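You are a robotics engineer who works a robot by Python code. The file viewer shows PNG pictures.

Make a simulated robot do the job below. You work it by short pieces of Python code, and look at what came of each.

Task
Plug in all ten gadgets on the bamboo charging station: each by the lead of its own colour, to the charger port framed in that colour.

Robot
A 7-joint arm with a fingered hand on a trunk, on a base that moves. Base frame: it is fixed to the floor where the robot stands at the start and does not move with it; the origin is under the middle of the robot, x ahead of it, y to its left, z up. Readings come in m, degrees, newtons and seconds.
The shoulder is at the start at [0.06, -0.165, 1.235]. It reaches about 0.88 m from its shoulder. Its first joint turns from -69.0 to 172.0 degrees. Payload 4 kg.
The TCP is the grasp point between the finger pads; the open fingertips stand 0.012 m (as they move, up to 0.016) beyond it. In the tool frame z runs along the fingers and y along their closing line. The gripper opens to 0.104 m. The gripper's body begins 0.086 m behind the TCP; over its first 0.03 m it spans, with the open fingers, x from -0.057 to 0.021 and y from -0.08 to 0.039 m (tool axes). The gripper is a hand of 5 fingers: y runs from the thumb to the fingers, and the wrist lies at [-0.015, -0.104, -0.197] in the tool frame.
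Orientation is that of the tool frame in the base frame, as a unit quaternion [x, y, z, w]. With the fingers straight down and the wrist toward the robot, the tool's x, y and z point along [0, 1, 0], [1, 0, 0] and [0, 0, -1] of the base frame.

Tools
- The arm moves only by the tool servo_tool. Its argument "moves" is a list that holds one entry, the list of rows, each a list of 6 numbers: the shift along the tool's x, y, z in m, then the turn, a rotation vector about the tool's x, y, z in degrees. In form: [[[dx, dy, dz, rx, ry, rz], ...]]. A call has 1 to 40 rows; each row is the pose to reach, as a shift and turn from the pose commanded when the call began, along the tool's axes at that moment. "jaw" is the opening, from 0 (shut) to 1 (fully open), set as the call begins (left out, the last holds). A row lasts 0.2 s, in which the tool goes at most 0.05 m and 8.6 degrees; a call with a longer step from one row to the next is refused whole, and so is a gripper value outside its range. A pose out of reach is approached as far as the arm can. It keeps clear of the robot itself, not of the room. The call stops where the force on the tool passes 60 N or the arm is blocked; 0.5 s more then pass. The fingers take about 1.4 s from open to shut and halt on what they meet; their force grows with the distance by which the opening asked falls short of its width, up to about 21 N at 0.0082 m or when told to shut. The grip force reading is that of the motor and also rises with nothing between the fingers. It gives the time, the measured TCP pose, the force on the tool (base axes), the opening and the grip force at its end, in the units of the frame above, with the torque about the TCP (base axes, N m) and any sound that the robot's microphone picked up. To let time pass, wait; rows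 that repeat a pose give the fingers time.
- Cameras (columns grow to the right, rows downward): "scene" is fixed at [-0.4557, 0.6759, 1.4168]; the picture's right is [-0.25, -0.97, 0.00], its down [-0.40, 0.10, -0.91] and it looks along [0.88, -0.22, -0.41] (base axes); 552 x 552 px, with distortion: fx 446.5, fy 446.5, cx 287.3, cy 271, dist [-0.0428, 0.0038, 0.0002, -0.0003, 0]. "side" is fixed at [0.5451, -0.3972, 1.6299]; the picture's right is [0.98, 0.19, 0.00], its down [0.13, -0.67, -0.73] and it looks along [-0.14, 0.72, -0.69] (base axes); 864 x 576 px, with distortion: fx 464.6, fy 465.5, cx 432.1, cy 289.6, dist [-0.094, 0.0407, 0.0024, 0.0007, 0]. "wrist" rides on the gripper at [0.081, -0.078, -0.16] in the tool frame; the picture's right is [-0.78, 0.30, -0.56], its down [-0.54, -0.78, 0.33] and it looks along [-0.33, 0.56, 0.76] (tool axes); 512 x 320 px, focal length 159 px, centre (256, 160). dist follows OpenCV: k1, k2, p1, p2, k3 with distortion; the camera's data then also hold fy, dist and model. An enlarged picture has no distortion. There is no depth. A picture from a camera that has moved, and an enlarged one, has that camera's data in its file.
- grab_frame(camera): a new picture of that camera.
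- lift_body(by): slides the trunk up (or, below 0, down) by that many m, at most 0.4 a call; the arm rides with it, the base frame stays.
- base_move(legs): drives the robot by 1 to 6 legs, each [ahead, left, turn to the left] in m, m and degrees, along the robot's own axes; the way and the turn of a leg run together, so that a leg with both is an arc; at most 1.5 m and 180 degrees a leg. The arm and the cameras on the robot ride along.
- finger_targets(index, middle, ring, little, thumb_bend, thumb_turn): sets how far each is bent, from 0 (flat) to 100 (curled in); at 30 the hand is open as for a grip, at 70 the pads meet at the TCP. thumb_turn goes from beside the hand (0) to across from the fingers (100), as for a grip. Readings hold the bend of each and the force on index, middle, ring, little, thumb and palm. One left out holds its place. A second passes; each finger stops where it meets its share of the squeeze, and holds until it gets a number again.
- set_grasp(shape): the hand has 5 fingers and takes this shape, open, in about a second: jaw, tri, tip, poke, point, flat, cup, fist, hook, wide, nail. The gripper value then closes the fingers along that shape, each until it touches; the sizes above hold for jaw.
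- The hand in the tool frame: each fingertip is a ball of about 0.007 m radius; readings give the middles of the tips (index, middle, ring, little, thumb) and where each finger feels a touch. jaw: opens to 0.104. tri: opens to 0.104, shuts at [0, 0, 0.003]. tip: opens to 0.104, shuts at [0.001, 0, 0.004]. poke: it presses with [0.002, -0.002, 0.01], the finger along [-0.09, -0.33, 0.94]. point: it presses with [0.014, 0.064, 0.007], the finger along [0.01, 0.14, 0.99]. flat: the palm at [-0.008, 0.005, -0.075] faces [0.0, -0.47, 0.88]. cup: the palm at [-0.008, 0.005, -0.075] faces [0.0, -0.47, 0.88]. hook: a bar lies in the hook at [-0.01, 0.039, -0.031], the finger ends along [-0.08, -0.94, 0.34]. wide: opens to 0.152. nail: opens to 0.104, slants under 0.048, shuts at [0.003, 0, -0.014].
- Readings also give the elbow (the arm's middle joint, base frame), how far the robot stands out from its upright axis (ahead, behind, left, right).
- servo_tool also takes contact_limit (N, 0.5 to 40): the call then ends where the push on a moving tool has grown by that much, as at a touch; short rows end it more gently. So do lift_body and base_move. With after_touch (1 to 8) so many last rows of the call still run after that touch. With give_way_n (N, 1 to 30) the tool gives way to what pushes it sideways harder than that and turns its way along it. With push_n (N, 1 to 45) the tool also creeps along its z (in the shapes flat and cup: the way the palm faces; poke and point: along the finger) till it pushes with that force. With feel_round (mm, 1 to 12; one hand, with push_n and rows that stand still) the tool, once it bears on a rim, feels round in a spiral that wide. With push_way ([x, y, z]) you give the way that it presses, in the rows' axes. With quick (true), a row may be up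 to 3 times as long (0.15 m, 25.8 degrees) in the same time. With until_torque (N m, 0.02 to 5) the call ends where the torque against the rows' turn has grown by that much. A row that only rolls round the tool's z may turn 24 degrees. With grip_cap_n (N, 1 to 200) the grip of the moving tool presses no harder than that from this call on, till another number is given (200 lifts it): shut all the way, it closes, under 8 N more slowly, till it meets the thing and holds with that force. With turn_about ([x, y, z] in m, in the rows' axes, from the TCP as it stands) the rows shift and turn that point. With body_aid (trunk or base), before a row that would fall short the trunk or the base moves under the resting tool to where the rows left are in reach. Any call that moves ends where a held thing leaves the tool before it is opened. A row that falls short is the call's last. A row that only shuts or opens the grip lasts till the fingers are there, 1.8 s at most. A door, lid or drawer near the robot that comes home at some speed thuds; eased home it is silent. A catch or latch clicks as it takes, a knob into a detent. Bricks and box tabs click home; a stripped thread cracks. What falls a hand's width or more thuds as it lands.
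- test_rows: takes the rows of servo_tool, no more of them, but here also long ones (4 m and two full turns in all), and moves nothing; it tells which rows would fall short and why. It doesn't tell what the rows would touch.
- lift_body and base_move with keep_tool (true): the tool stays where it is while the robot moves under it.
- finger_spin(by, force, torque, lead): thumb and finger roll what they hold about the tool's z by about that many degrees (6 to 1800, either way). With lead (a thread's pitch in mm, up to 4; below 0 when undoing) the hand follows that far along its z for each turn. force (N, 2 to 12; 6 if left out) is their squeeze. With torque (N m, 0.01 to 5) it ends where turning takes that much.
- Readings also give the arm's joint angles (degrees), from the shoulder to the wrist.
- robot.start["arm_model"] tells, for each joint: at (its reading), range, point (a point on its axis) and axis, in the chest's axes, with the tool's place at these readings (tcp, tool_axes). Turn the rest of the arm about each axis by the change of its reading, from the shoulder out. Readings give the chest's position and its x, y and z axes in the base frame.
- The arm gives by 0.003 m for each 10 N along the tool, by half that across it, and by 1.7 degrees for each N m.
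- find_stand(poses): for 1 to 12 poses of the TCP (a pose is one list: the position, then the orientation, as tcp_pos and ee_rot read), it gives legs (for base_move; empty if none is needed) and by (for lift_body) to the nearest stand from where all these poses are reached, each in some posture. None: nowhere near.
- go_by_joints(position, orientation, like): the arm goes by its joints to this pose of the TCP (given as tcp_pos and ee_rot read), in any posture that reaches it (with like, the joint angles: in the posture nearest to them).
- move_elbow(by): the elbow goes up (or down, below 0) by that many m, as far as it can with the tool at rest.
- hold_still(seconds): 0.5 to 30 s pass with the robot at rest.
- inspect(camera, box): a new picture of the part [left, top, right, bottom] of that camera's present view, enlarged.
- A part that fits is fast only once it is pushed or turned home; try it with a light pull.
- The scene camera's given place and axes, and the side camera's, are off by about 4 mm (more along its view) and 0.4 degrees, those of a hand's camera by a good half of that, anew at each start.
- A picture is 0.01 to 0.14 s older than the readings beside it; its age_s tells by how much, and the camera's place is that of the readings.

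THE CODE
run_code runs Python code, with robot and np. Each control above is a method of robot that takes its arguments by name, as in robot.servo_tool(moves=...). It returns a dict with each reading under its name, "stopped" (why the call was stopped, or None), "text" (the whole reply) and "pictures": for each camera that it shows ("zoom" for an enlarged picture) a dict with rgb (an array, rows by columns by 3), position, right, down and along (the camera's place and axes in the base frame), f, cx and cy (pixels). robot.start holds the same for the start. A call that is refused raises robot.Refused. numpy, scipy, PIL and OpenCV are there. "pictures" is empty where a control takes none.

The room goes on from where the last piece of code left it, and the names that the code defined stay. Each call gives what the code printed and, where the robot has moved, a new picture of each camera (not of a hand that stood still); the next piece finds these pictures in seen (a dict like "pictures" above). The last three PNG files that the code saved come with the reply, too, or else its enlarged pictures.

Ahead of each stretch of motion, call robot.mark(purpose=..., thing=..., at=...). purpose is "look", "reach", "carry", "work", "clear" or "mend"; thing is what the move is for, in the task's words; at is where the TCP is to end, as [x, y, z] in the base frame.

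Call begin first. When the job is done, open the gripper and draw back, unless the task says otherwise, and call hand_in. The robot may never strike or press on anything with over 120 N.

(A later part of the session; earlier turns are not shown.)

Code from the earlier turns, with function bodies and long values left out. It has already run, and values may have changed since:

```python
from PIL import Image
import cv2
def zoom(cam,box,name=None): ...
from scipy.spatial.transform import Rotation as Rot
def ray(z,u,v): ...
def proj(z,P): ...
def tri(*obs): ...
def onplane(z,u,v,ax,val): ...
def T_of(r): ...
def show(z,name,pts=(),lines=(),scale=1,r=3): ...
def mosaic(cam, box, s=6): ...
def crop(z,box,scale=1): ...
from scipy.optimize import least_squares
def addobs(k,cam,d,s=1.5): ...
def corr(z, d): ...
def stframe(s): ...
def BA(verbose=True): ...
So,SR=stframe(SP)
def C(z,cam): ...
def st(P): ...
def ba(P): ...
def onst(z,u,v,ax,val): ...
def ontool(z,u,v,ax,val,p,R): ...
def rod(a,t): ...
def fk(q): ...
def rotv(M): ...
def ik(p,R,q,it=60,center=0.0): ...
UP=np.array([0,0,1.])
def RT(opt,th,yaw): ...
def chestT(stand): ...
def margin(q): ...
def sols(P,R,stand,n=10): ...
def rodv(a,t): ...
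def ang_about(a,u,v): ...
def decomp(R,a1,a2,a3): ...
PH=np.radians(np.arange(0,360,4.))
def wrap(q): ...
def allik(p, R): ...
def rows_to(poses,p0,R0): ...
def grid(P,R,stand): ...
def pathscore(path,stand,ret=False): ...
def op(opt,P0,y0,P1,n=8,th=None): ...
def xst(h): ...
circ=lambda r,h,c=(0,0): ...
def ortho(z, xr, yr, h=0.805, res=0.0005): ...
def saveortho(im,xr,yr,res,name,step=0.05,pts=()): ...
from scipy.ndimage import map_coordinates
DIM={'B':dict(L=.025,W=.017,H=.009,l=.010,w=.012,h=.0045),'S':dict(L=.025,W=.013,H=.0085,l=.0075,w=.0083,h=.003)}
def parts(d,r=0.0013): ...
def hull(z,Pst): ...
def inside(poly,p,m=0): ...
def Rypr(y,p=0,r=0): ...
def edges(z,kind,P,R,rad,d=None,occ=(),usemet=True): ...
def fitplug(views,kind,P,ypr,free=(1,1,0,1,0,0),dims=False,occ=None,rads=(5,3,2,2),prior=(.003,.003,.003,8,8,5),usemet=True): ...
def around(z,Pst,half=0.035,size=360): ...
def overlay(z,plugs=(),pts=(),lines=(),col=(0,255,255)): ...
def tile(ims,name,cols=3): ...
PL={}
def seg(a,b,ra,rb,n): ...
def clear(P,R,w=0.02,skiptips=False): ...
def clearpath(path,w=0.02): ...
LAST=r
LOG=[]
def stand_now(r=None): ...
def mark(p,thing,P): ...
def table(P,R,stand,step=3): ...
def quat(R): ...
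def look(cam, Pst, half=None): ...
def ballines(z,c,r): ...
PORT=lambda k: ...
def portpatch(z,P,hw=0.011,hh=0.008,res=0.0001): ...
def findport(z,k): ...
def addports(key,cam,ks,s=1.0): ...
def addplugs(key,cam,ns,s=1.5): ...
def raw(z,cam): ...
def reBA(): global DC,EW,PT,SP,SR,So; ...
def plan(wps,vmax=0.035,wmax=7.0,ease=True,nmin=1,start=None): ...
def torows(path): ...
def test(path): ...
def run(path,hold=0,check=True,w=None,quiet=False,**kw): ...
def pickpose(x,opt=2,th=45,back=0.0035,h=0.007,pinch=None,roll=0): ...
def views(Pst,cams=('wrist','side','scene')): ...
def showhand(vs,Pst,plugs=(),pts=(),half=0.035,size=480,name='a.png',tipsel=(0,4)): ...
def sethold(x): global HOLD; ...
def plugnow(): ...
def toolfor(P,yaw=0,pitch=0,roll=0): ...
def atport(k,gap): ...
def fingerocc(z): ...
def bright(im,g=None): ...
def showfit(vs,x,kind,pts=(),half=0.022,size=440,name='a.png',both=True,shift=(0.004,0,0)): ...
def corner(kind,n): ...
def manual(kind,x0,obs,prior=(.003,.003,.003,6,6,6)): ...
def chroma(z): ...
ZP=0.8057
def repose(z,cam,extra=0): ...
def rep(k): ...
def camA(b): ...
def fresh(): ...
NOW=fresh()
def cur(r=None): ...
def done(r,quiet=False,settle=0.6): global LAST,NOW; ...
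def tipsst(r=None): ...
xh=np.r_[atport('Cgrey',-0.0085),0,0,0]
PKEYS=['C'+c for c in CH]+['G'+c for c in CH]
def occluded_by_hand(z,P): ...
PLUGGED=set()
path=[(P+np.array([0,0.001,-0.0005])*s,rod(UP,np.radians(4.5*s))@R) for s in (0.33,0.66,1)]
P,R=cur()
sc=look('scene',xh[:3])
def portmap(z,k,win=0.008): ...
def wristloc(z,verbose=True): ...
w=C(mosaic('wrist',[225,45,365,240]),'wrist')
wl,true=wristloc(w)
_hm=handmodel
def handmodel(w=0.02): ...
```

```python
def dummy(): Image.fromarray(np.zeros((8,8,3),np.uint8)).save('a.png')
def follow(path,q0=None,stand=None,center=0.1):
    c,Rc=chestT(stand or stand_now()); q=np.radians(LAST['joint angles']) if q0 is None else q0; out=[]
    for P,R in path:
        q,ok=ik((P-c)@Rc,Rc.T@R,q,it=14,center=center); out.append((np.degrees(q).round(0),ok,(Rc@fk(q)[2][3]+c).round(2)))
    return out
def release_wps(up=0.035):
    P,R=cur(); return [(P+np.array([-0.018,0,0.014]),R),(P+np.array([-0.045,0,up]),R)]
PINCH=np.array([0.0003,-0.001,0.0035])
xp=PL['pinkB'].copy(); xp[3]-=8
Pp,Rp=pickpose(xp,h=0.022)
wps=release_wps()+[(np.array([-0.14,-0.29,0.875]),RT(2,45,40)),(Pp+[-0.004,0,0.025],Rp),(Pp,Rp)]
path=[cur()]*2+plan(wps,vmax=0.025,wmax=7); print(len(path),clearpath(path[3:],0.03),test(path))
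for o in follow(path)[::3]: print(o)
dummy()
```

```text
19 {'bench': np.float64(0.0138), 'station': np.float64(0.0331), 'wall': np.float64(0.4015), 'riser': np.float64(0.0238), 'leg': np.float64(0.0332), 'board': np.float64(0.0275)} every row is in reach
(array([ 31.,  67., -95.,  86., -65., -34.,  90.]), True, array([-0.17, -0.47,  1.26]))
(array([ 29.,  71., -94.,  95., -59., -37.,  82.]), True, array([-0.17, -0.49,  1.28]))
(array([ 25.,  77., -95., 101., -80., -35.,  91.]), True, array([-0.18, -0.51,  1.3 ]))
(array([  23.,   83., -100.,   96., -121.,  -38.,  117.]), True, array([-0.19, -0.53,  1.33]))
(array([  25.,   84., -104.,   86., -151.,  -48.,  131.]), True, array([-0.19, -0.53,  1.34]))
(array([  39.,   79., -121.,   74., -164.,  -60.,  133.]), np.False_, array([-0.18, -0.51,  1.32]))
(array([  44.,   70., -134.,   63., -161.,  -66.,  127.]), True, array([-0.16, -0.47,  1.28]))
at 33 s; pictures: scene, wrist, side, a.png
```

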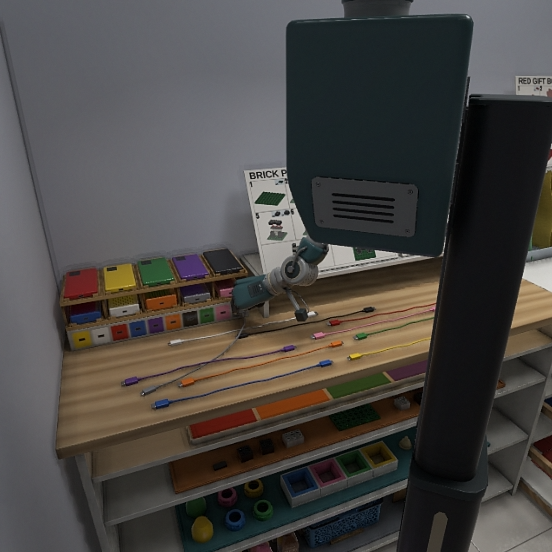

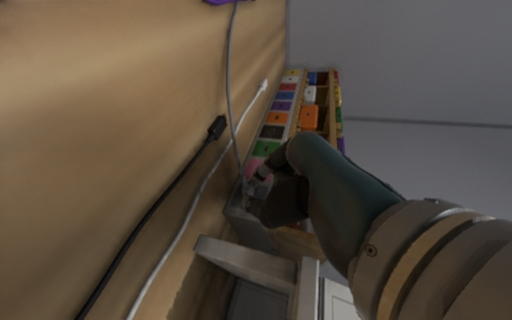

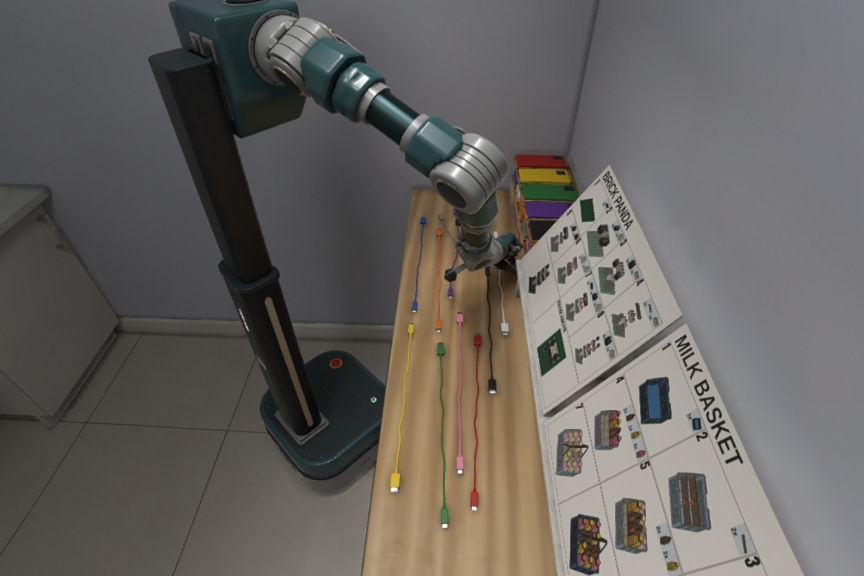

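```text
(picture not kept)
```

```python
def table(P,R,stand,step=3,br=(2,3),mm=-5):
    q,m,ew=grid(P,R,stand)
    if q is None: print('out of reach'); return
    for b in br:
        for i in range(0,len(PH),step):
            if m[b,i]>mm and i<45: print(b,int(np.degrees(PH[i])+.5),np.degrees(q[b,i]).round(0),m[b,i].round(0),ew[i].round(2))
table(*pickpose(xp),stand_now())
print('green'); table(*pickpose(PL['greenB']),stand_now(),br=(3,))
print('orange'); table(*pickpose(PL['orangeB']),stand_now(),br=(3,))
```

```text
2 0 [  40.   67. -133.   59.   21.   68.  -53.] 14.0 [-0.16 -0.46  1.27]
2 12 [  27.   70. -110.   59.    8.   66.  -47.] 34.0 [-0.18 -0.49  1.27]
2 24 [ 10.  70. -84.  59.  -5.  66. -40.] 34.0 [-0.2  -0.51  1.26]
2 36 [ -5.  68. -58.  59. -18.  67. -34.] 34.0 [-0.22 -0.53  1.25]
2 48 [-16.  65. -38.  59. -30.  70. -28.] 34.0 [-0.25 -0.54  1.23]
2 60 [-22.  60. -22.  59. -42.  73. -23.] 34.0 [-0.27 -0.55  1.22]
2 72 [-25.  54.  -9.  59. -54.  78. -18.] 34.0 [-0.29 -0.55  1.2 ]
2 84 [-26.  48.   2.  59. -65.  83. -15.] 32.0 [-0.32 -0.55  1.18]
2 96 [-25.  43.  12.  59. -75.  89. -13.] 26.0 [-0.33 -0.54  1.16]
2 108 [-23.  37.  21.  59. -85.  95. -12.] 20.0 [-0.35 -0.52  1.14]
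2 120 [-20.  32.  30.  59. -96. 101. -12.] 14.0 [-0.36 -0.5   1.12]
2 132 [ -16.   27.   38.   59. -106.  107.  -13.] 8.0 [-0.37 -0.48  1.1 ]
2 144 [ -12.   23.   47.   59. -118.  113.  -16.] 2.0 [-0.37 -0.45  1.09]
2 156 [  -7.   19.   56.   59. -129.  118.  -19.] -3.0 [-0.37 -0.42  1.08]
3 0 [  40.   67. -133.   59. -159.  -68.  127.] 5.0 [-0.16 -0.46  1.27]
3 36 [ -5.  68. -58.  59. 162. -67. 146.] 2.0 [-0.22 -0.53  1.25]
3 48 [-16.  65. -38.  59. 150. -70. 152.] 14.0 [-0.25 -0.54  1.23]
3 60 [-22.  60. -22.  59. 138. -73. 157.] 15.0 [-0.27 -0.55  1.22]
3 72 [-25.  54.  -9.  59. 126. -78. 162.] 10.0 [-0.29 -0.55  1.2 ]
3 84 [-26.  48.   2.  59. 115. -83. 165.] 7.0 [-0.32 -0.55  1.18]
3 96 [-25.  43.  12.  59. 105. -89. 167.] 5.0 [-0.33 -0.54  1.16]
3 108 [-23.  37.  21.  59.  95. -95. 168.] 4.0 [-0.35 -0.52  1.14]
3 120 [ -20.   32.   30.   59.   84. -101.  168.] 4.0 [-0.36 -0.5   1.12]
3 132 [ -16.   27.   38.   59.   74. -107.  167.] 5.0 [-0.37 -0.48  1.1 ]
3 144 [ -12.   23.   47.   59.   62. -113.  164.] 2.0 [-0.37 -0.45  1.09]
3 156 [  -7.   19.   56.   59.   51. -118.  161.] -3.0 [-0.37 -0.42  1.08]
green
3 24 [-13.  68. -57.  51. 158. -77. 133.] 6.0 [-0.24 -0.54  1.25]
3 36 [-23.  65. -38.  51. 146. -79. 137.] 18.0 [-0.26 -0.56  1.24]
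3 48 [-28.  60. -22.  51. 135. -83. 141.] 26.0 [-0.28 -0.56  1.23]
3 60 [-31.  56.  -9.  51. 124. -87. 145.] 26.0 [-0.3  -0.57  1.21]
3 72 [-31.  51.   2.  51. 113. -92. 147.] 23.0 [-0.32 -0.56  1.2 ]
3 84 [-30.  46.  12.  51. 102. -97. 149.] 18.0 [-0.34 -0.56  1.18]
3 96 [ -28.   41.   22.   51.   92. -102.  150.] 13.0 [-0.35 -0.55  1.16]
3 108 [ -25.   36.   31.   51.   81. -107.  149.] 8.0 [-0.36 -0.53  1.14]
3 120 [ -22.   32.   40.   51.   69. -112.  148.] 3.0 [-0.37 -0.51  1.12]
3 132 [ -18.   29.   49.   51.   58. -117.  145.] -2.0 [-0.37 -0.49  1.11]
orange
3 36 [  65.   36. -140.   68. -159.  -45.  147.] 5.0 [-0.14 -0.26  1.26]
3 60 [  51.   43. -111.   68.  167.  -44.  167.] -3.0 [-0.15 -0.32  1.22]
3 72 [ 42.  45. -95.  68. 151. -46. 176.] -4.0 [-0.16 -0.35  1.2 ]
3 84 [  33.   44.  -79.   68.  136.  -50. -177.] -5.0 [-0.18 -0.36  1.18]
3 96 [  25.   42.  -63.   68.  123.  -56. -171.] 1.0 [-0.21 -0.38  1.16]
3 108 [  18.   39.  -48.   68.  111.  -62. -168.] 4.0 [-0.23 -0.38  1.13]
3 120 [  13.   34.  -35.   68.  100.  -68. -166.] 6.0 [-0.26 -0.38  1.11]
3 132 [   9.   28.  -23.   68.   90.  -75. -165.] 7.0 [-0.29 -0.37  1.09]
3 144 [   7.   22.  -12.   68.   80.  -82. -166.] 6.0 [-0.32 -0.36  1.08]
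3 156 [   6.   16.   -1.   68.   71.  -89. -167.] 5.0 [-0.34 -0.34  1.07]
3 168 [   7.    9.    9.   68.   61.  -95. -170.] 2.0 [-0.37 -0.31  1.06]
at 33 s; pictures: none, as the robot has not moved
```

```python
mark('reach','pink lead',Pp); run(path,w=0.032); print(LAST['fingertips'][0],LAST['fingertips'][4])
xh=np.r_[atport('Cgrey',-0.0085),0,0,0]
a=around(look('scene',xh[:3]),xh[:3],0.03,400); 
vs=views(PL['pinkB'][:3]); T=tipsst()
tile([overlay(a,[('B',xh)])]+[overlay(b,[('B',PL['pinkB'])],lines=[ballines(b,t,.007) for t in T[[0,4]]]) for b in [around(z,PL['pinkB'][:3]+[0,0,.008],0.035,400) for z in vs]],'a.png',4)
```

```text
t 39.6 | P [-0.1726 -0.365   0.8272] (settled [-1.1  0.8  1.1] ) F [ 0.1  0.5 -0.6] w 0.0321 grip 0.1 q [  46   69 -138   64 -159  -67  126] elb [-0.17 -0.46  1.29]
    off mm [-4.1 -1.8  1.1] deg [-0.2  0.3  0.1]
[-0.0005, 0.0229, 0.004] [-0.0011, -0.0236, 0.0033]
at 40 s; pictures: scene, wrist, side, a.png
```

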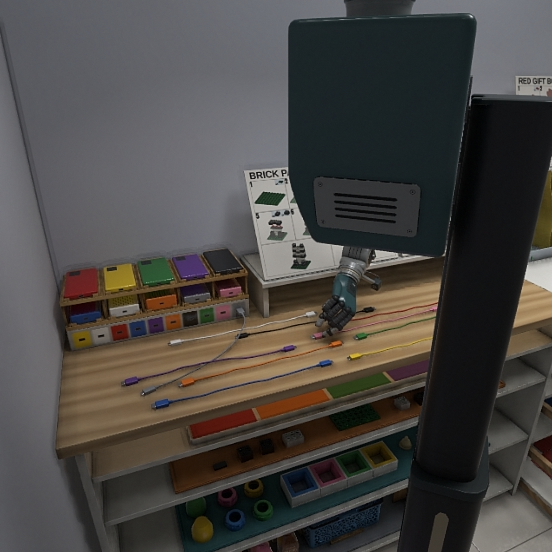

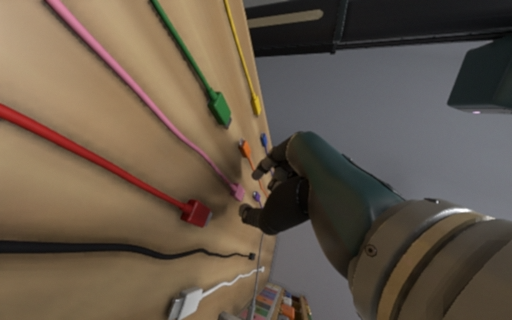

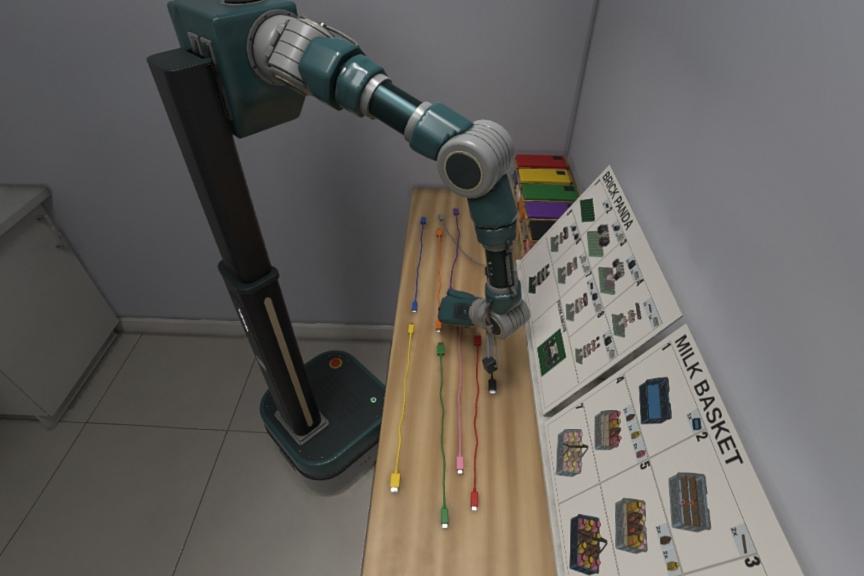

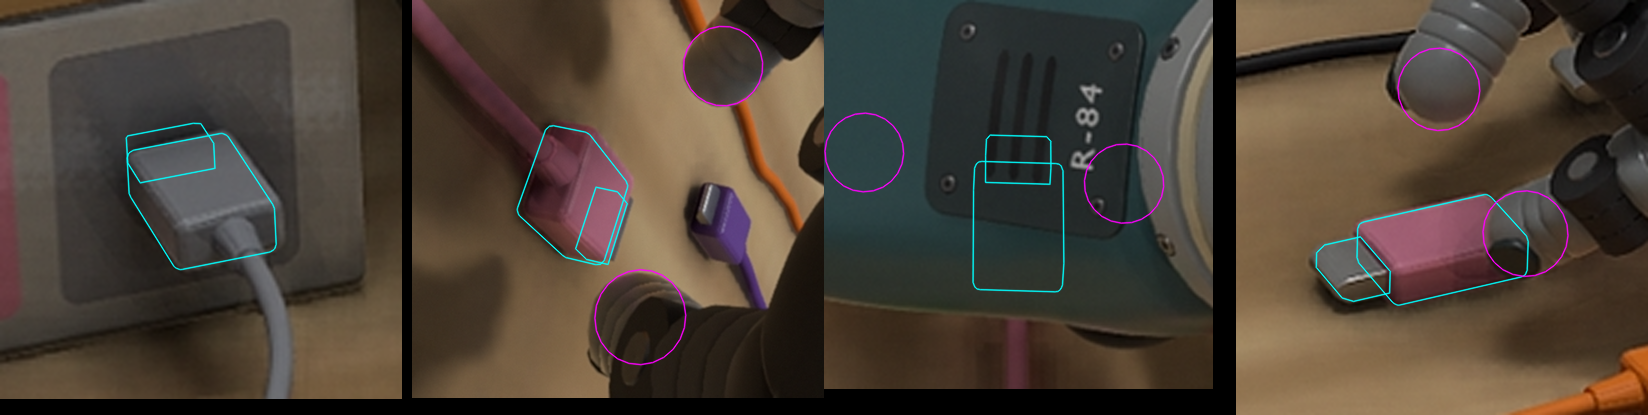

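```python
def avgpose():
    global NOW
    (P1,R1),(P2,R2)=cur(LAST),NOW; NOW=((P1+P2)/2,Rot.from_matrix([R1,R2]).mean().as_matrix())
def grab(x,thing,dyaw=0,back=0.0035,w=None,th=45):
    xp=x.copy(); xp[3]+=dyaw; Pp,Rp=pickpose(xp,h=0.0068,back=back,th=th); P,R=cur()
    path=plan([(Pp+[0,0,0.006],Rp)],vmax=0.005,wmax=3,ease=False)+[(Pp+[0,0,k],Rp) for k in (0.003,0.0015,0.0005,-0.0005,-0.0015,-0.0025)]
    mark('reach',thing,Pp); run(path,contact_limit=2.0,quiet=True,w=w); avgpose(); print('down:',LAST['stopped'] and 'touch',((cur()[0]-Pp)*1000).round(1),'F',(np.array(LAST['ft_force'])@SR).round(1),'tips z',tipsst()[[0,4],2])
def shut(thing):
    P,R=cur(); mark('reach',thing,P); run([(P,R)],hold=1,w=0.0,check=False,quiet=True); avgpose()
    print('shut: w',LAST['width'],'grip',LAST['grasp_force'],'ff',LAST['finger forces'],'tips',LAST['fingertips'][0],LAST['fingertips'][4],'F',(np.array(LAST['ft_force'])@SR).round(1))
avgpose(); grab(PL['pinkB'],'pink lead',dyaw=-8); shut('pink lead')
vs=views(PL['pinkB'][:3],('wrist','scene')); vc=[chroma(z) for z in vs]
f=fitplug(vc,'B',PL['pinkB'][:3],PL['pinkB'][3:],occ=[fingerocc(z) for z in vs],usemet=False,rads=(8,5,3,2)); print(f[0],f[2:]); showfit(vs,f[0],'B',shift=(0,0,0),size=400)
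```

```text
stopped in row 9: the force on the tool changed by as much as was asked; the commanded pose now lies on the ro
down: touch [-0.9  0.8  0.3] F [0.3 1.1 1. ] tips z [0.8088 0.809 ]
    mean force: [-0.24, 0.0, 1.51]
shut: w 0.0087 grip 8.2 ff [4.7, 0.1, 0.0, 0.0, 1.6, 0.0] tips [-0.0001, 0.0136, 0.0051] [-0.0003, -0.0159, 0.0035] F [ 0.1 -0.6  3. ]
[-0.1675 -0.3564  0.8057 91.2584  0.      0.    ] ([28, 12], 0.4028832188191426)
at 43 s; pictures: scene, wrist, side, a.png
```

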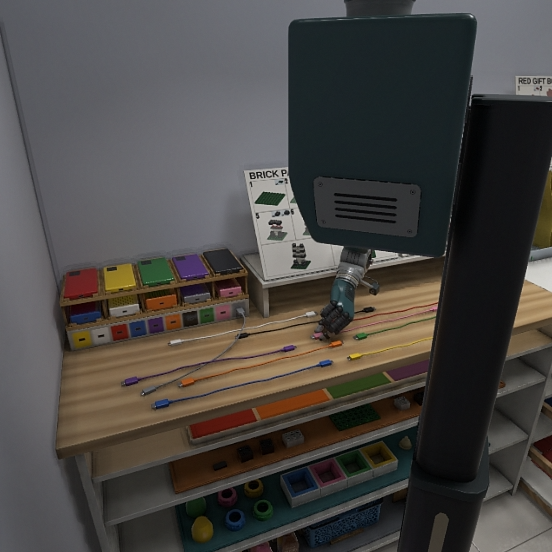

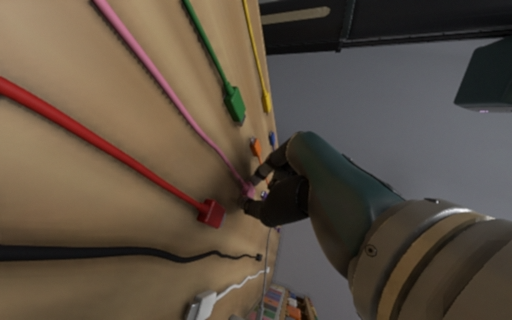

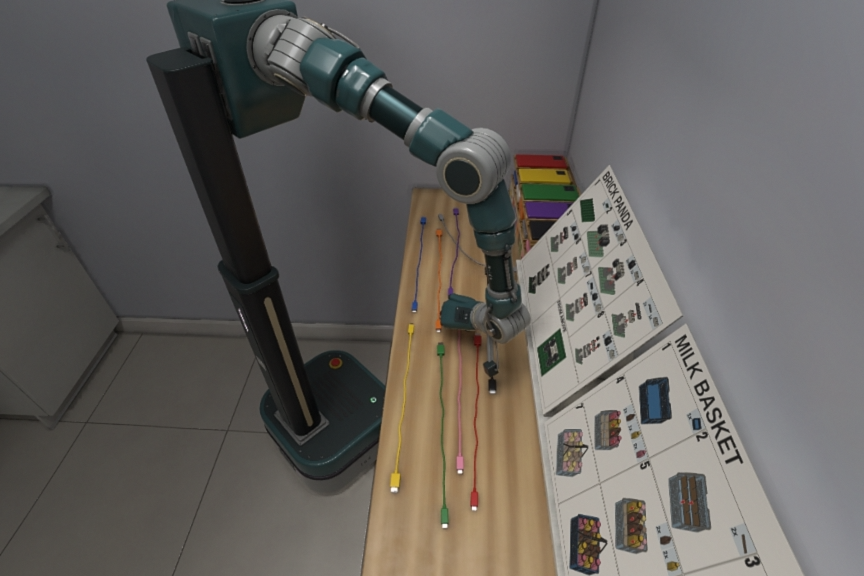

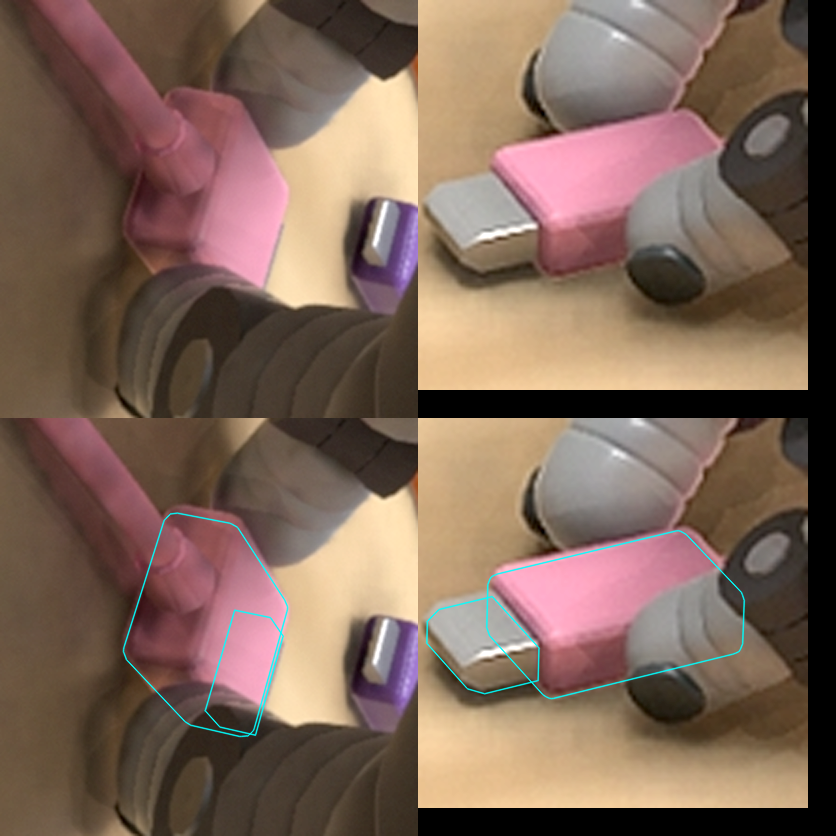

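```python
x0=f[0].copy(); x0[3]=90.5; sethold(x0)
wps=[toolfor(x0[:3]+[-0.004,0.012,0.022],90),toolfor([-0.15,-0.24,0.85],60),toolfor([-0.085,-0.16,0.852],12),toolfor(atport('Cpink',0.02)+[0,0,0.006]),toolfor(atport('Cpink',0.008))]
path=plan(wps,vmax=0.022,wmax=6.5); print(len(path),clearpath(path),clear(*toolfor(atport('Cpink',-0.0085),6),0.012)['station'])
mark('carry','pink lead',path[-1][0]); run(path,hold=1); avgpose()
def measure(k,cams=('wrist','side','scene'),col=True,half=0.022,size=420,usemet=False):
    global VS,NOW,CR
    kind='B' if k[0]=='C' else 'S'; VS=[]
    for c in cams:
        if c=='wrist':
            keep=NOW; NOW=fresh(); z,true=wristloc(C(mosaic('wrist',[205,40,350,260]),'wrist')); NOW=true or keep
        else: z=look(c,plugnow()[:3])
        VS.append(z)
    x=plugnow(); vv=[chroma(z) for z in VS] if col else VS
    f=fitplug(vv,kind,x[:3],x[3:],free=(1,)*6,occ=[fingerocc(z) for z in VS],usemet=usemet,rads=(6,4,3,2),prior=(.0015,.0015,.0015,4,3,3))
    CR=[around(z,f[0][:3]+(0.004,0,0),half,size) for z in VS]
    print('   expected',x,'\n   fitted  ',f[0],f[2],round(f[3],2),' port',PORT(k)); showfit(VS,f[0],kind,[PORT(k)],half=half,size=size); return f[0]
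xm=measure('Cpink')
```

```text
18 {'bench': np.float64(0.011), 'station': np.float64(0.0212), 'wall': np.float64(0.3509), 'riser': np.float64(0.0231), 'leg': np.float64(0.0758), 'board': np.float64(0.0284)} 0.0070732982446819696
t 46.9 | P [-0.0351 -0.1521  0.8369] (settled [-0.2  1.5  1.6] ) F [-0.5 -0.5 -0.1] w 0.0114 grip 8.9 q [  40   61 -102   91  -36  -46   72] elb [-0.16 -0.43  1.24]
    off mm [ 0.5  0.2 -0.2] deg [0.2 0.3 0. ]
   loc by 7 ports: TCP is [ 1.8  1.1 -0.7] mm, [-0.09 -0.19  0.09] deg off; rms 0.82
   expected [-0.0269 -0.1526  0.8297  0.1383  0.0838  0.1326] 
   fitted   [-0.0269 -0.1528  0.8295 -5.207  -1.1799  2.5579] [25, 13, 7] 0.36  port [ 0.     -0.1539  0.8307]
at 47 s; pictures: scene, wrist, side, a.png
```

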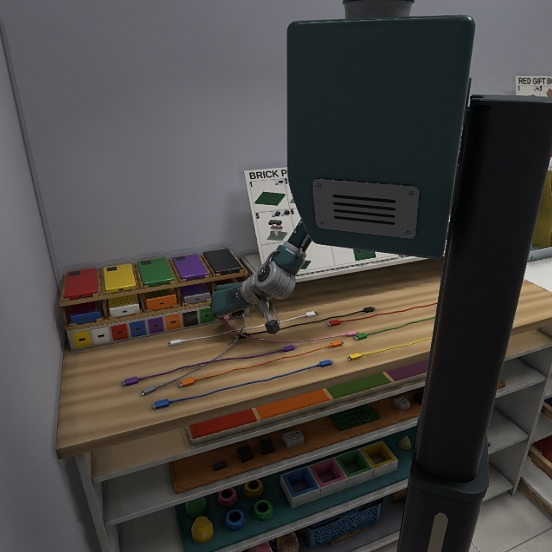

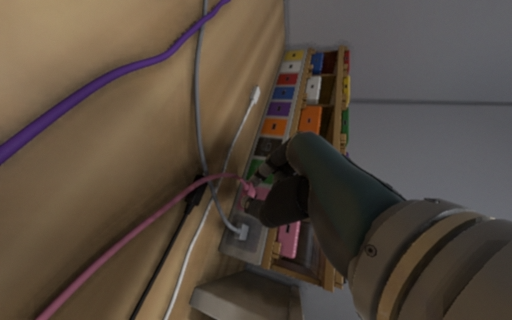

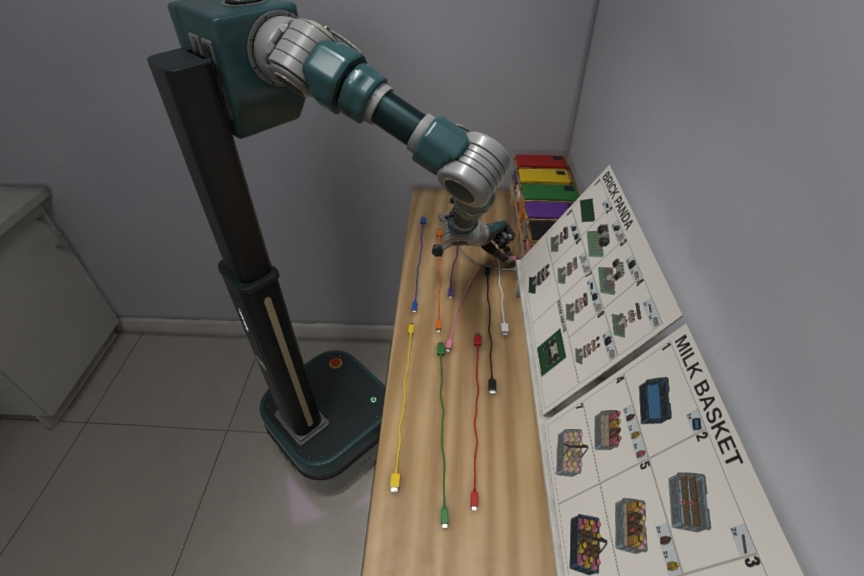

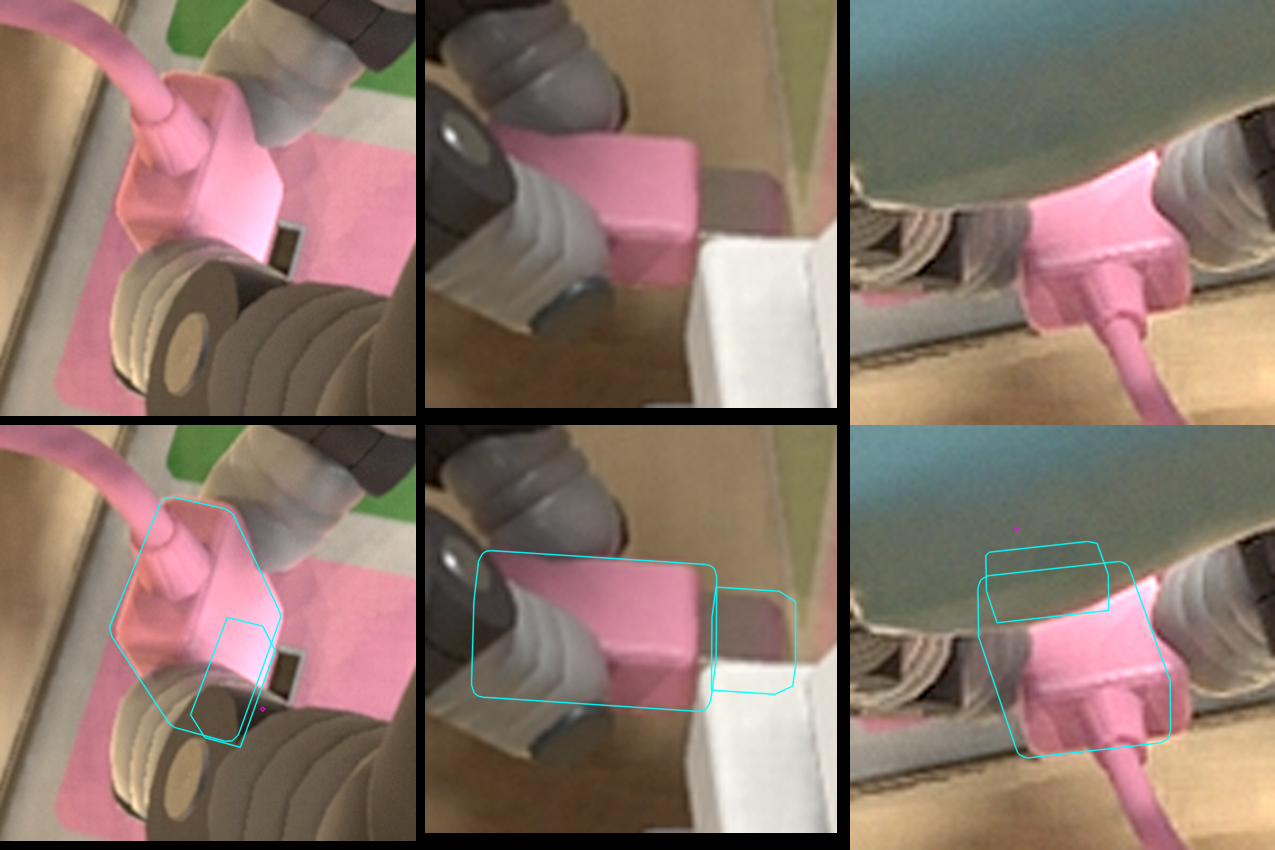

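```python
def manual(kind,x0,obs,prior=(.003,.003,.003,6,5,5),wsig=0.001):
    x0=np.array(x0,float)
    def f(y):
        x=x0+y[:6]*np.array(prior); R=Rypr(*x[3:]); r=[y]
        for z,d in obs:
            isw=z['f']<2000*z['rgb'].shape[0]/400 and np.linalg.norm(st(z['position'])-x0[:3])<0.4
            for n,uv in d.items():
                P=ba(corner(kind,n)@R.T+x[:3]+(y[6:]*wsig if np.linalg.norm(st(z['position'])-x0[:3])<0.4 else 0)); r.append((proj(z,P)-uv)*((P-z['position'])@z['along'])/z['f']/0.0003)
        return np.concatenate(r)
    s=least_squares(f,np.zeros(9)); print('   res',s.fun[9:].round(1),'wrist shift',(s.x[6:]*wsig*1000).round(1)); return x0+s.x[:6]*np.array(prior)
def mfit(k,ds,show=True):
    kind='B' if k[0]=='C' else 'S'; x=manual(kind,plugnow(),[(z,d) for z,d in zip(CR,ds) if d]); d=DIM[kind]
    print('   fit',x,'tip vs port',((x[:3]+Rypr(*x[3:])[:,0]*(d['L']/2+d['l'])-PORT(k))*1000).round(1))
    if show: showfit(VS,x,kind,[PORT(k)],both=False,size=320)
    return x
xm=mfit('Cpink',[dict(rtr=(190,215),rtl=(233,82),rbl=(168,76),rbr=(119,205),ftl=(280,187)),dict(ftl=(269,143),ftr=(271,233),fbr=(265,283),mtl=(354,180)),dict(rtl=(177,270),rtr=(332,244),rbr=(335,304),rbl=(186,328))])
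```

```text
res [ 0.   1.5  0.5 -0.  -0.5 -1.8  0.2  0.4 -0.2  0.1  1.3  0.1 -0.2 -1.1 -0.8  0.2  0.4  0.   1.7 -0.7 -1.3  0.2 -0.6  0.8  0.6  0.6] wrist shift [ 0.2  0.9 -0.1]
   fit [-0.0288 -0.154   0.8307 -6.1794 -0.5136 -1.1164] tip vs port [-7.8 -2.4  0.3]
at 47 s; pictures: a.png
```

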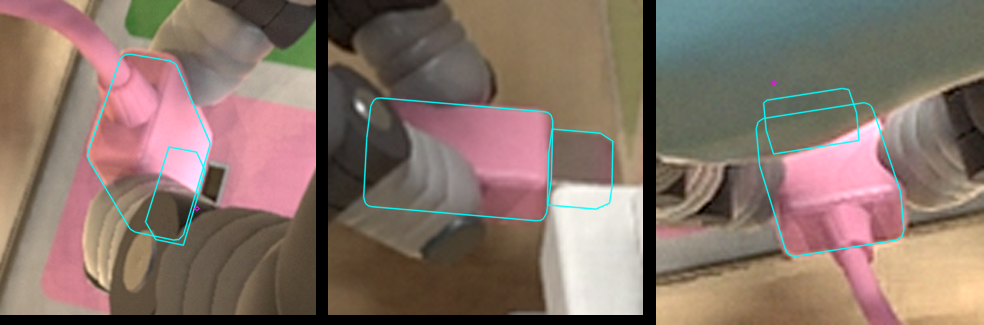

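```python
def feed(k,x,thing,depth=0.0035,pre=(0,0,0),yaw=1.0):
    sethold(x); d=DIM['B' if k[0]=='C' else 'S']; g0=-(x[0]+d['L']/2+d['l']-PORT(k)[0]); pre=np.array(pre)
    first=plan([toolfor(atport(k,min(g0,0.008)*0.6)+pre,yaw)],vmax=0.003,wmax=2.5,ease=False,nmin=2)
    path=first+[toolfor(atport(k,g)+pre,yaw) for g in (0.002,0.0005,-0.001,-0.0025,-depth)]
    mark('work',thing,path[-1][0]); run(path,hold=1,contact_limit=5,quiet=True); avgpose(); F=np.array(LAST['ft_force'])@SR; print('   feed: F',F.round(1)); return rep(k),F
def press(k,thing,N=15,dy=-0.0015,dyaw=3.0,n=6):
    P,R=cur(); path=[(P+np.array([0,dy,0])*s,rod(UP,np.radians(dyaw*s))@R) for s in (0.33,0.66,1)]
    mark('work',thing,P+[0.005,0,0]); run(path,hold=n,quiet=True,push_n=N,push_way=[float(a) for a in np.array([1.,0,0])@R]); avgpose(); print('   press: F',(np.array(LAST['ft_force'])@SR).round(1)); rep(k); return 'snap' in LAST['text']
def tug(k,thing,N=2.0):
    P,R=cur(); mark('work',thing,P+[-0.003,0,0]); run([(P,R)],hold=4,check=False,quiet=True,push_n=N,push_way=[float(a) for a in np.array([-1.,0,0])@R]); avgpose(); print('   tug: F',(np.array(LAST['ft_force'])@SR).round(1)); rep(k)
def home(k): return np.r_[atport(k,-DIM['B' if k[0]=='C' else 'S']['l']),0,0,0]
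def showhome(k,cams=('side','scene'),name='a.png'): showfit([look(c,home(k)[:3]) for c in cams],home(k),'B' if k[0]=='C' else 'S',[],both=False,size=320,name=name)
tip,F=feed('Cpink',xm,'pink lead')
if tip[0]>0.0015:
    if press('Cpink','pink lead'): tug('Cpink','pink lead')
showhome('Cpink')
```

```text
feed: F [-3.1  0.4  0.9]
   tip vs port mm [ 1.3 -1.1  1.4] (home at 8.5) ypr [ 0.8 -0.2  0.1] ff 19.3 19.1 tq [-0.01 -0.01  0.01]
at 49 s; pictures: scene, wrist, side, a.png
```

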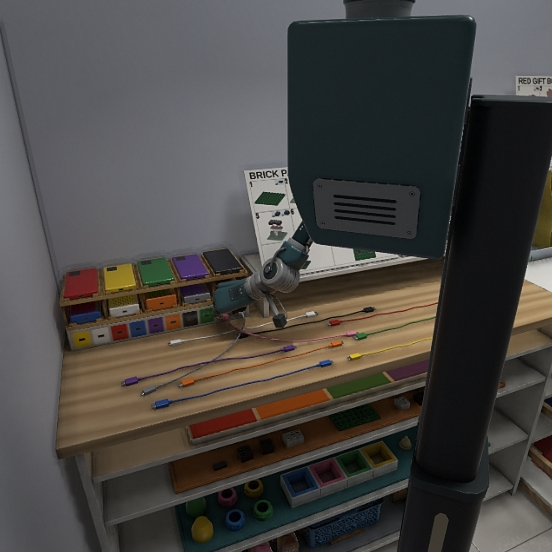

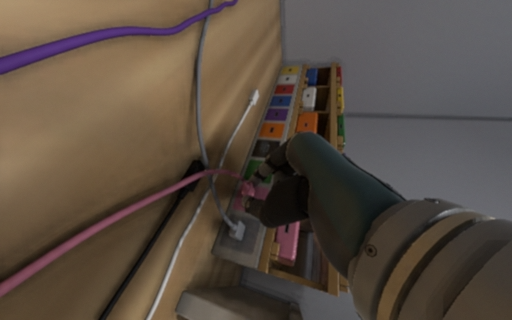

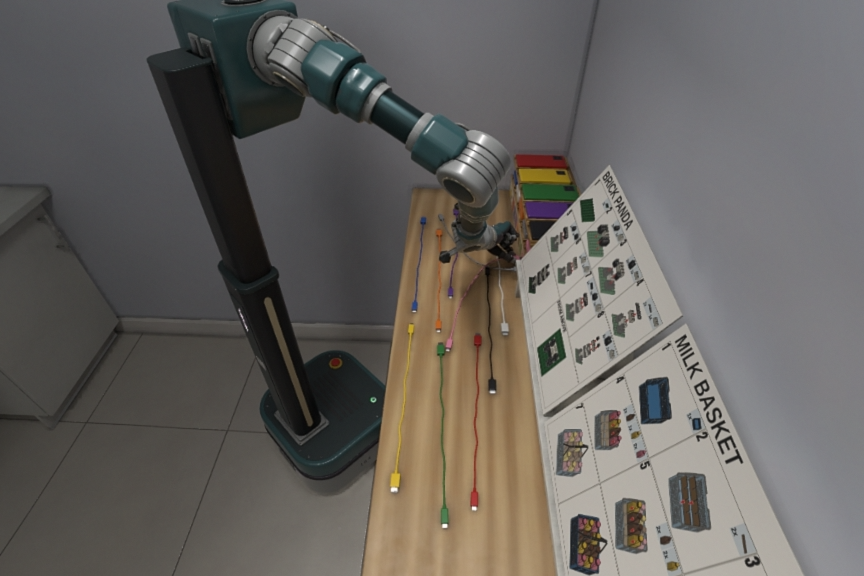

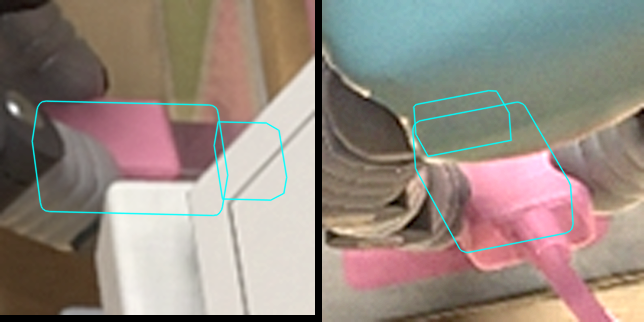

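```python
if press('Cpink','pink lead',dy=-0.0005,n=7): tug('Cpink','pink lead')
showhome('Cpink')
```

```text
mean force: [-10.64, -2.27, 1.67] / heard: snap
   press: F [-14.3  -0.7   2.2]
   tip vs port mm [11.1  0.3  0.2] (home at 8.5) ypr [ 4.1  0.6 -0.1] ff 21.7 22.7 tq [-0.01  0.08 -0.02]
    mean force: [-1.84, -0.35, -0.83]
   tug: F [ 4.   0.  -2.4]
   tip vs port mm [6.8 0.6 0.5] (home at 8.5) ypr [ 3.5 -0.1 -0.1] ff 19.4 19.8 tq [ 0.03 -0.   -0.05]
at 53 s; pictures: scene, wrist, side, a.png
```

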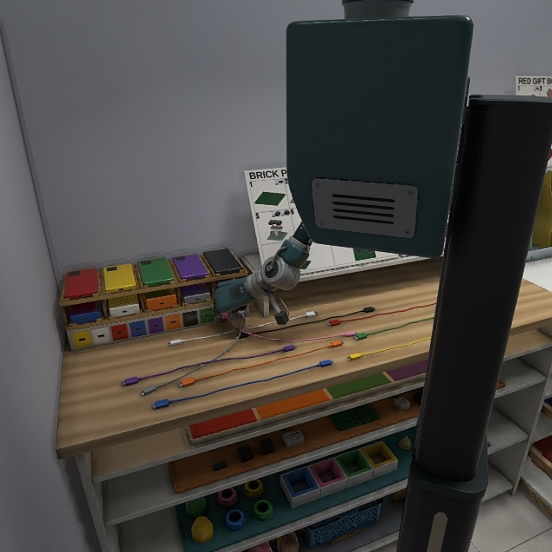

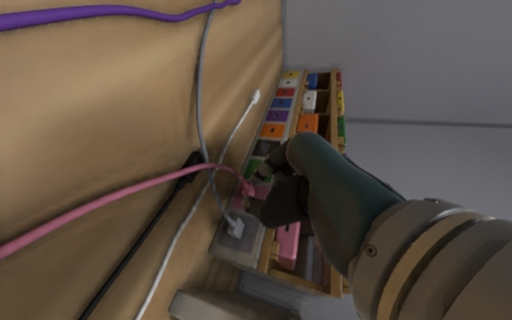

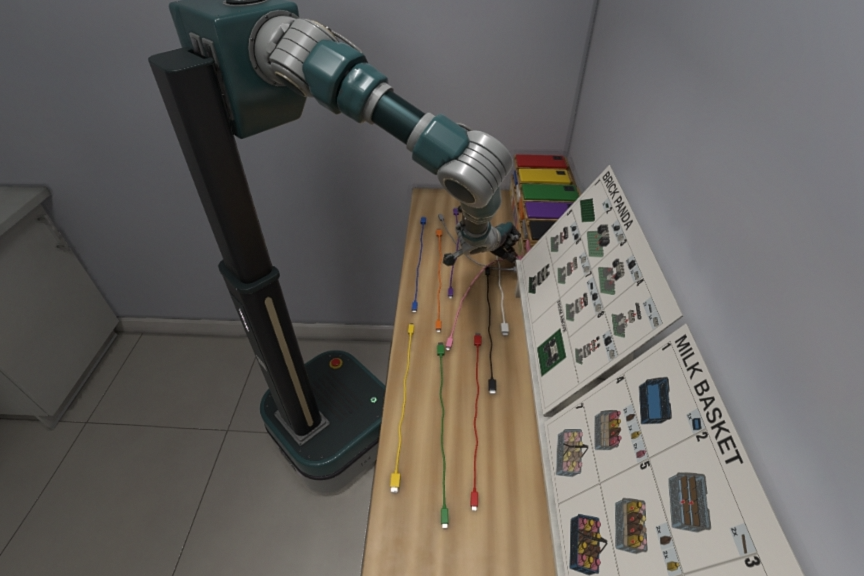

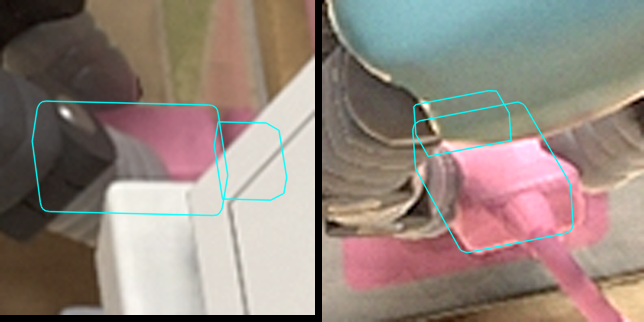

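```python
PLUGGED.add('Cpink')
def topview(xr,yr,res=0.0005,cams=('side','scene'),name='a.png',step=0.05):
    global TV; TV=[]; ims=[]
    for c in cams:
        b=C(robot.start['pictures'][c],c); uv=proj(b,ba(np.array([[x,y,ZP] for x in xr for y in yr]))); H,W=b['rgb'].shape[:2]
        z=C(mosaic(c,[max(uv[:,0].min()-4,0),max(uv[:,1].min()-8,0),min(uv[:,0].max()+4,W),min(uv[:,1].max()+4,H)]),c); TV.append(z)
        saveortho(ortho(z,xr,yr,ZP,res),xr,yr,res,'t.jpg',step); ims.append(np.array(Image.open('t.jpg')))
    tile(ims,name,1 if (yr[1]-yr[0])>1.3*(xr[1]-xr[0]) else 2)
def findplug(n,x,y,yaw,col=True,vs=None,show=True):
    vs=vs or TV; f=fitplug([chroma(z) for z in vs] if col else vs,n[-1],[x,y,ZP],[yaw,0,0],rads=(10,7,5,3,2),prior=(.004,.004,.004,12,8,5),usemet=False); PL[n]=f[0]; print(n,f[0],f[2],round(f[3],2))
    if show: showfit(vs,f[0],n[-1],both=False,half=0.035,size=360,name='b.png',shift=(0,0,0))
topview((-0.27,-0.08),(-0.53,-0.33),0.0004)
```

```text
at 53 s; pictures: a.png
```

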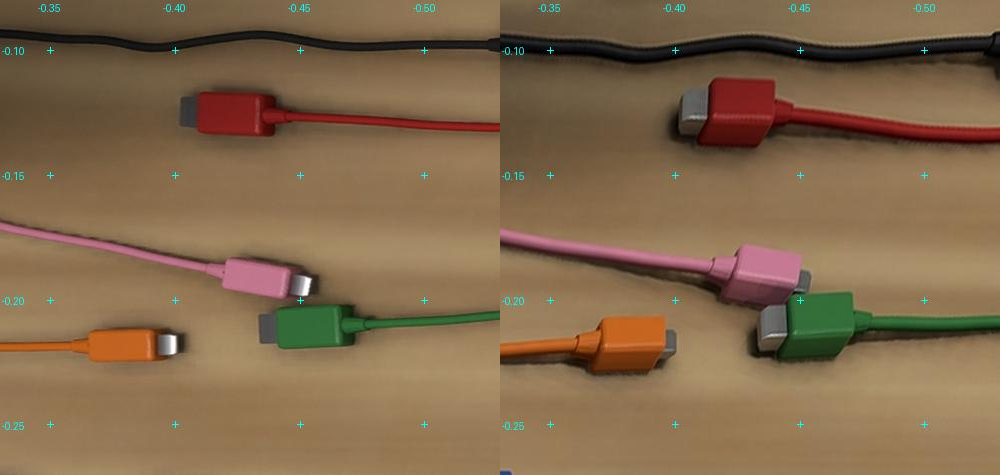

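```python
findplug('pinkS',-0.191,-0.4345,-99,show=False)
def transit(x,thing,w,via=(),dyaw=0,back=0.0035,rel=True,th=45,hov=0.02,go=True,vmax=0.03):
    xp=x.copy(); xp[3]+=dyaw; Pp,Rp=pickpose(xp,h=hov,back=back,th=th); p=Rypr(xp[3])[:,0]; Pp=Pp-p*0.004
    wps=(release_wps() if rel else [])+list(via)+[(Pp+[0,0,0.025]-p*0.008,Rp),(Pp,Rp)]
    path=([cur()]*2 if rel else [])+plan(wps,vmax=vmax,wmax=7); c=clearpath(path[3:],0.03); print(len(path),{k:float(v) for k,v in c.items()})
    if not go:
        print(test(path))
        for o in follow(path)[::-3][::-1]: print(o)
        return path
    assert min(c.values())>0.004
    mark('reach',thing,Pp); run(path,w=w); avgpose()
def showpick(x,kind,cams=('wrist','side','scene')):
    vs=views(x[:3],cams); T=tipsst(); tile([overlay(b,[(kind,x)],lines=[ballines(b,t,.007) for t in T[[0,4]]]) for b in [around(z,x[:3]+[0,0,.006],0.032,340) for z in vs]],'a.png',4)
transit(PL['pinkS'],'pink lead',0.024,back=0.0055); showpick(PL['pinkS'],'S')
```

```text
pinkS [  -0.1911   -0.434     0.8057 -100.7176    0.        0.    ] [45, 44] 0.43
21 {'bench': 0.0118, 'station': 0.0446, 'wall': 0.3539, 'riser': 0.069, 'leg': 0.0775, 'board': 0.0827}
t 59.1 | P [-0.1905 -0.4252  0.8248] (settled [ 0.6 -1.1  1.9] ) F [ 0.8 -0.1  0.2] w 0.0266 grip 0.2 q [ 14  62 -82 101  17 -98 110] elb [-0.21 -0.48  1.22]
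    off mm [-2.5 -2.6  0.7] deg [ 0.2 -0.1  0.2]
at 59 s; pictures: scene, wrist, side, a.png
```

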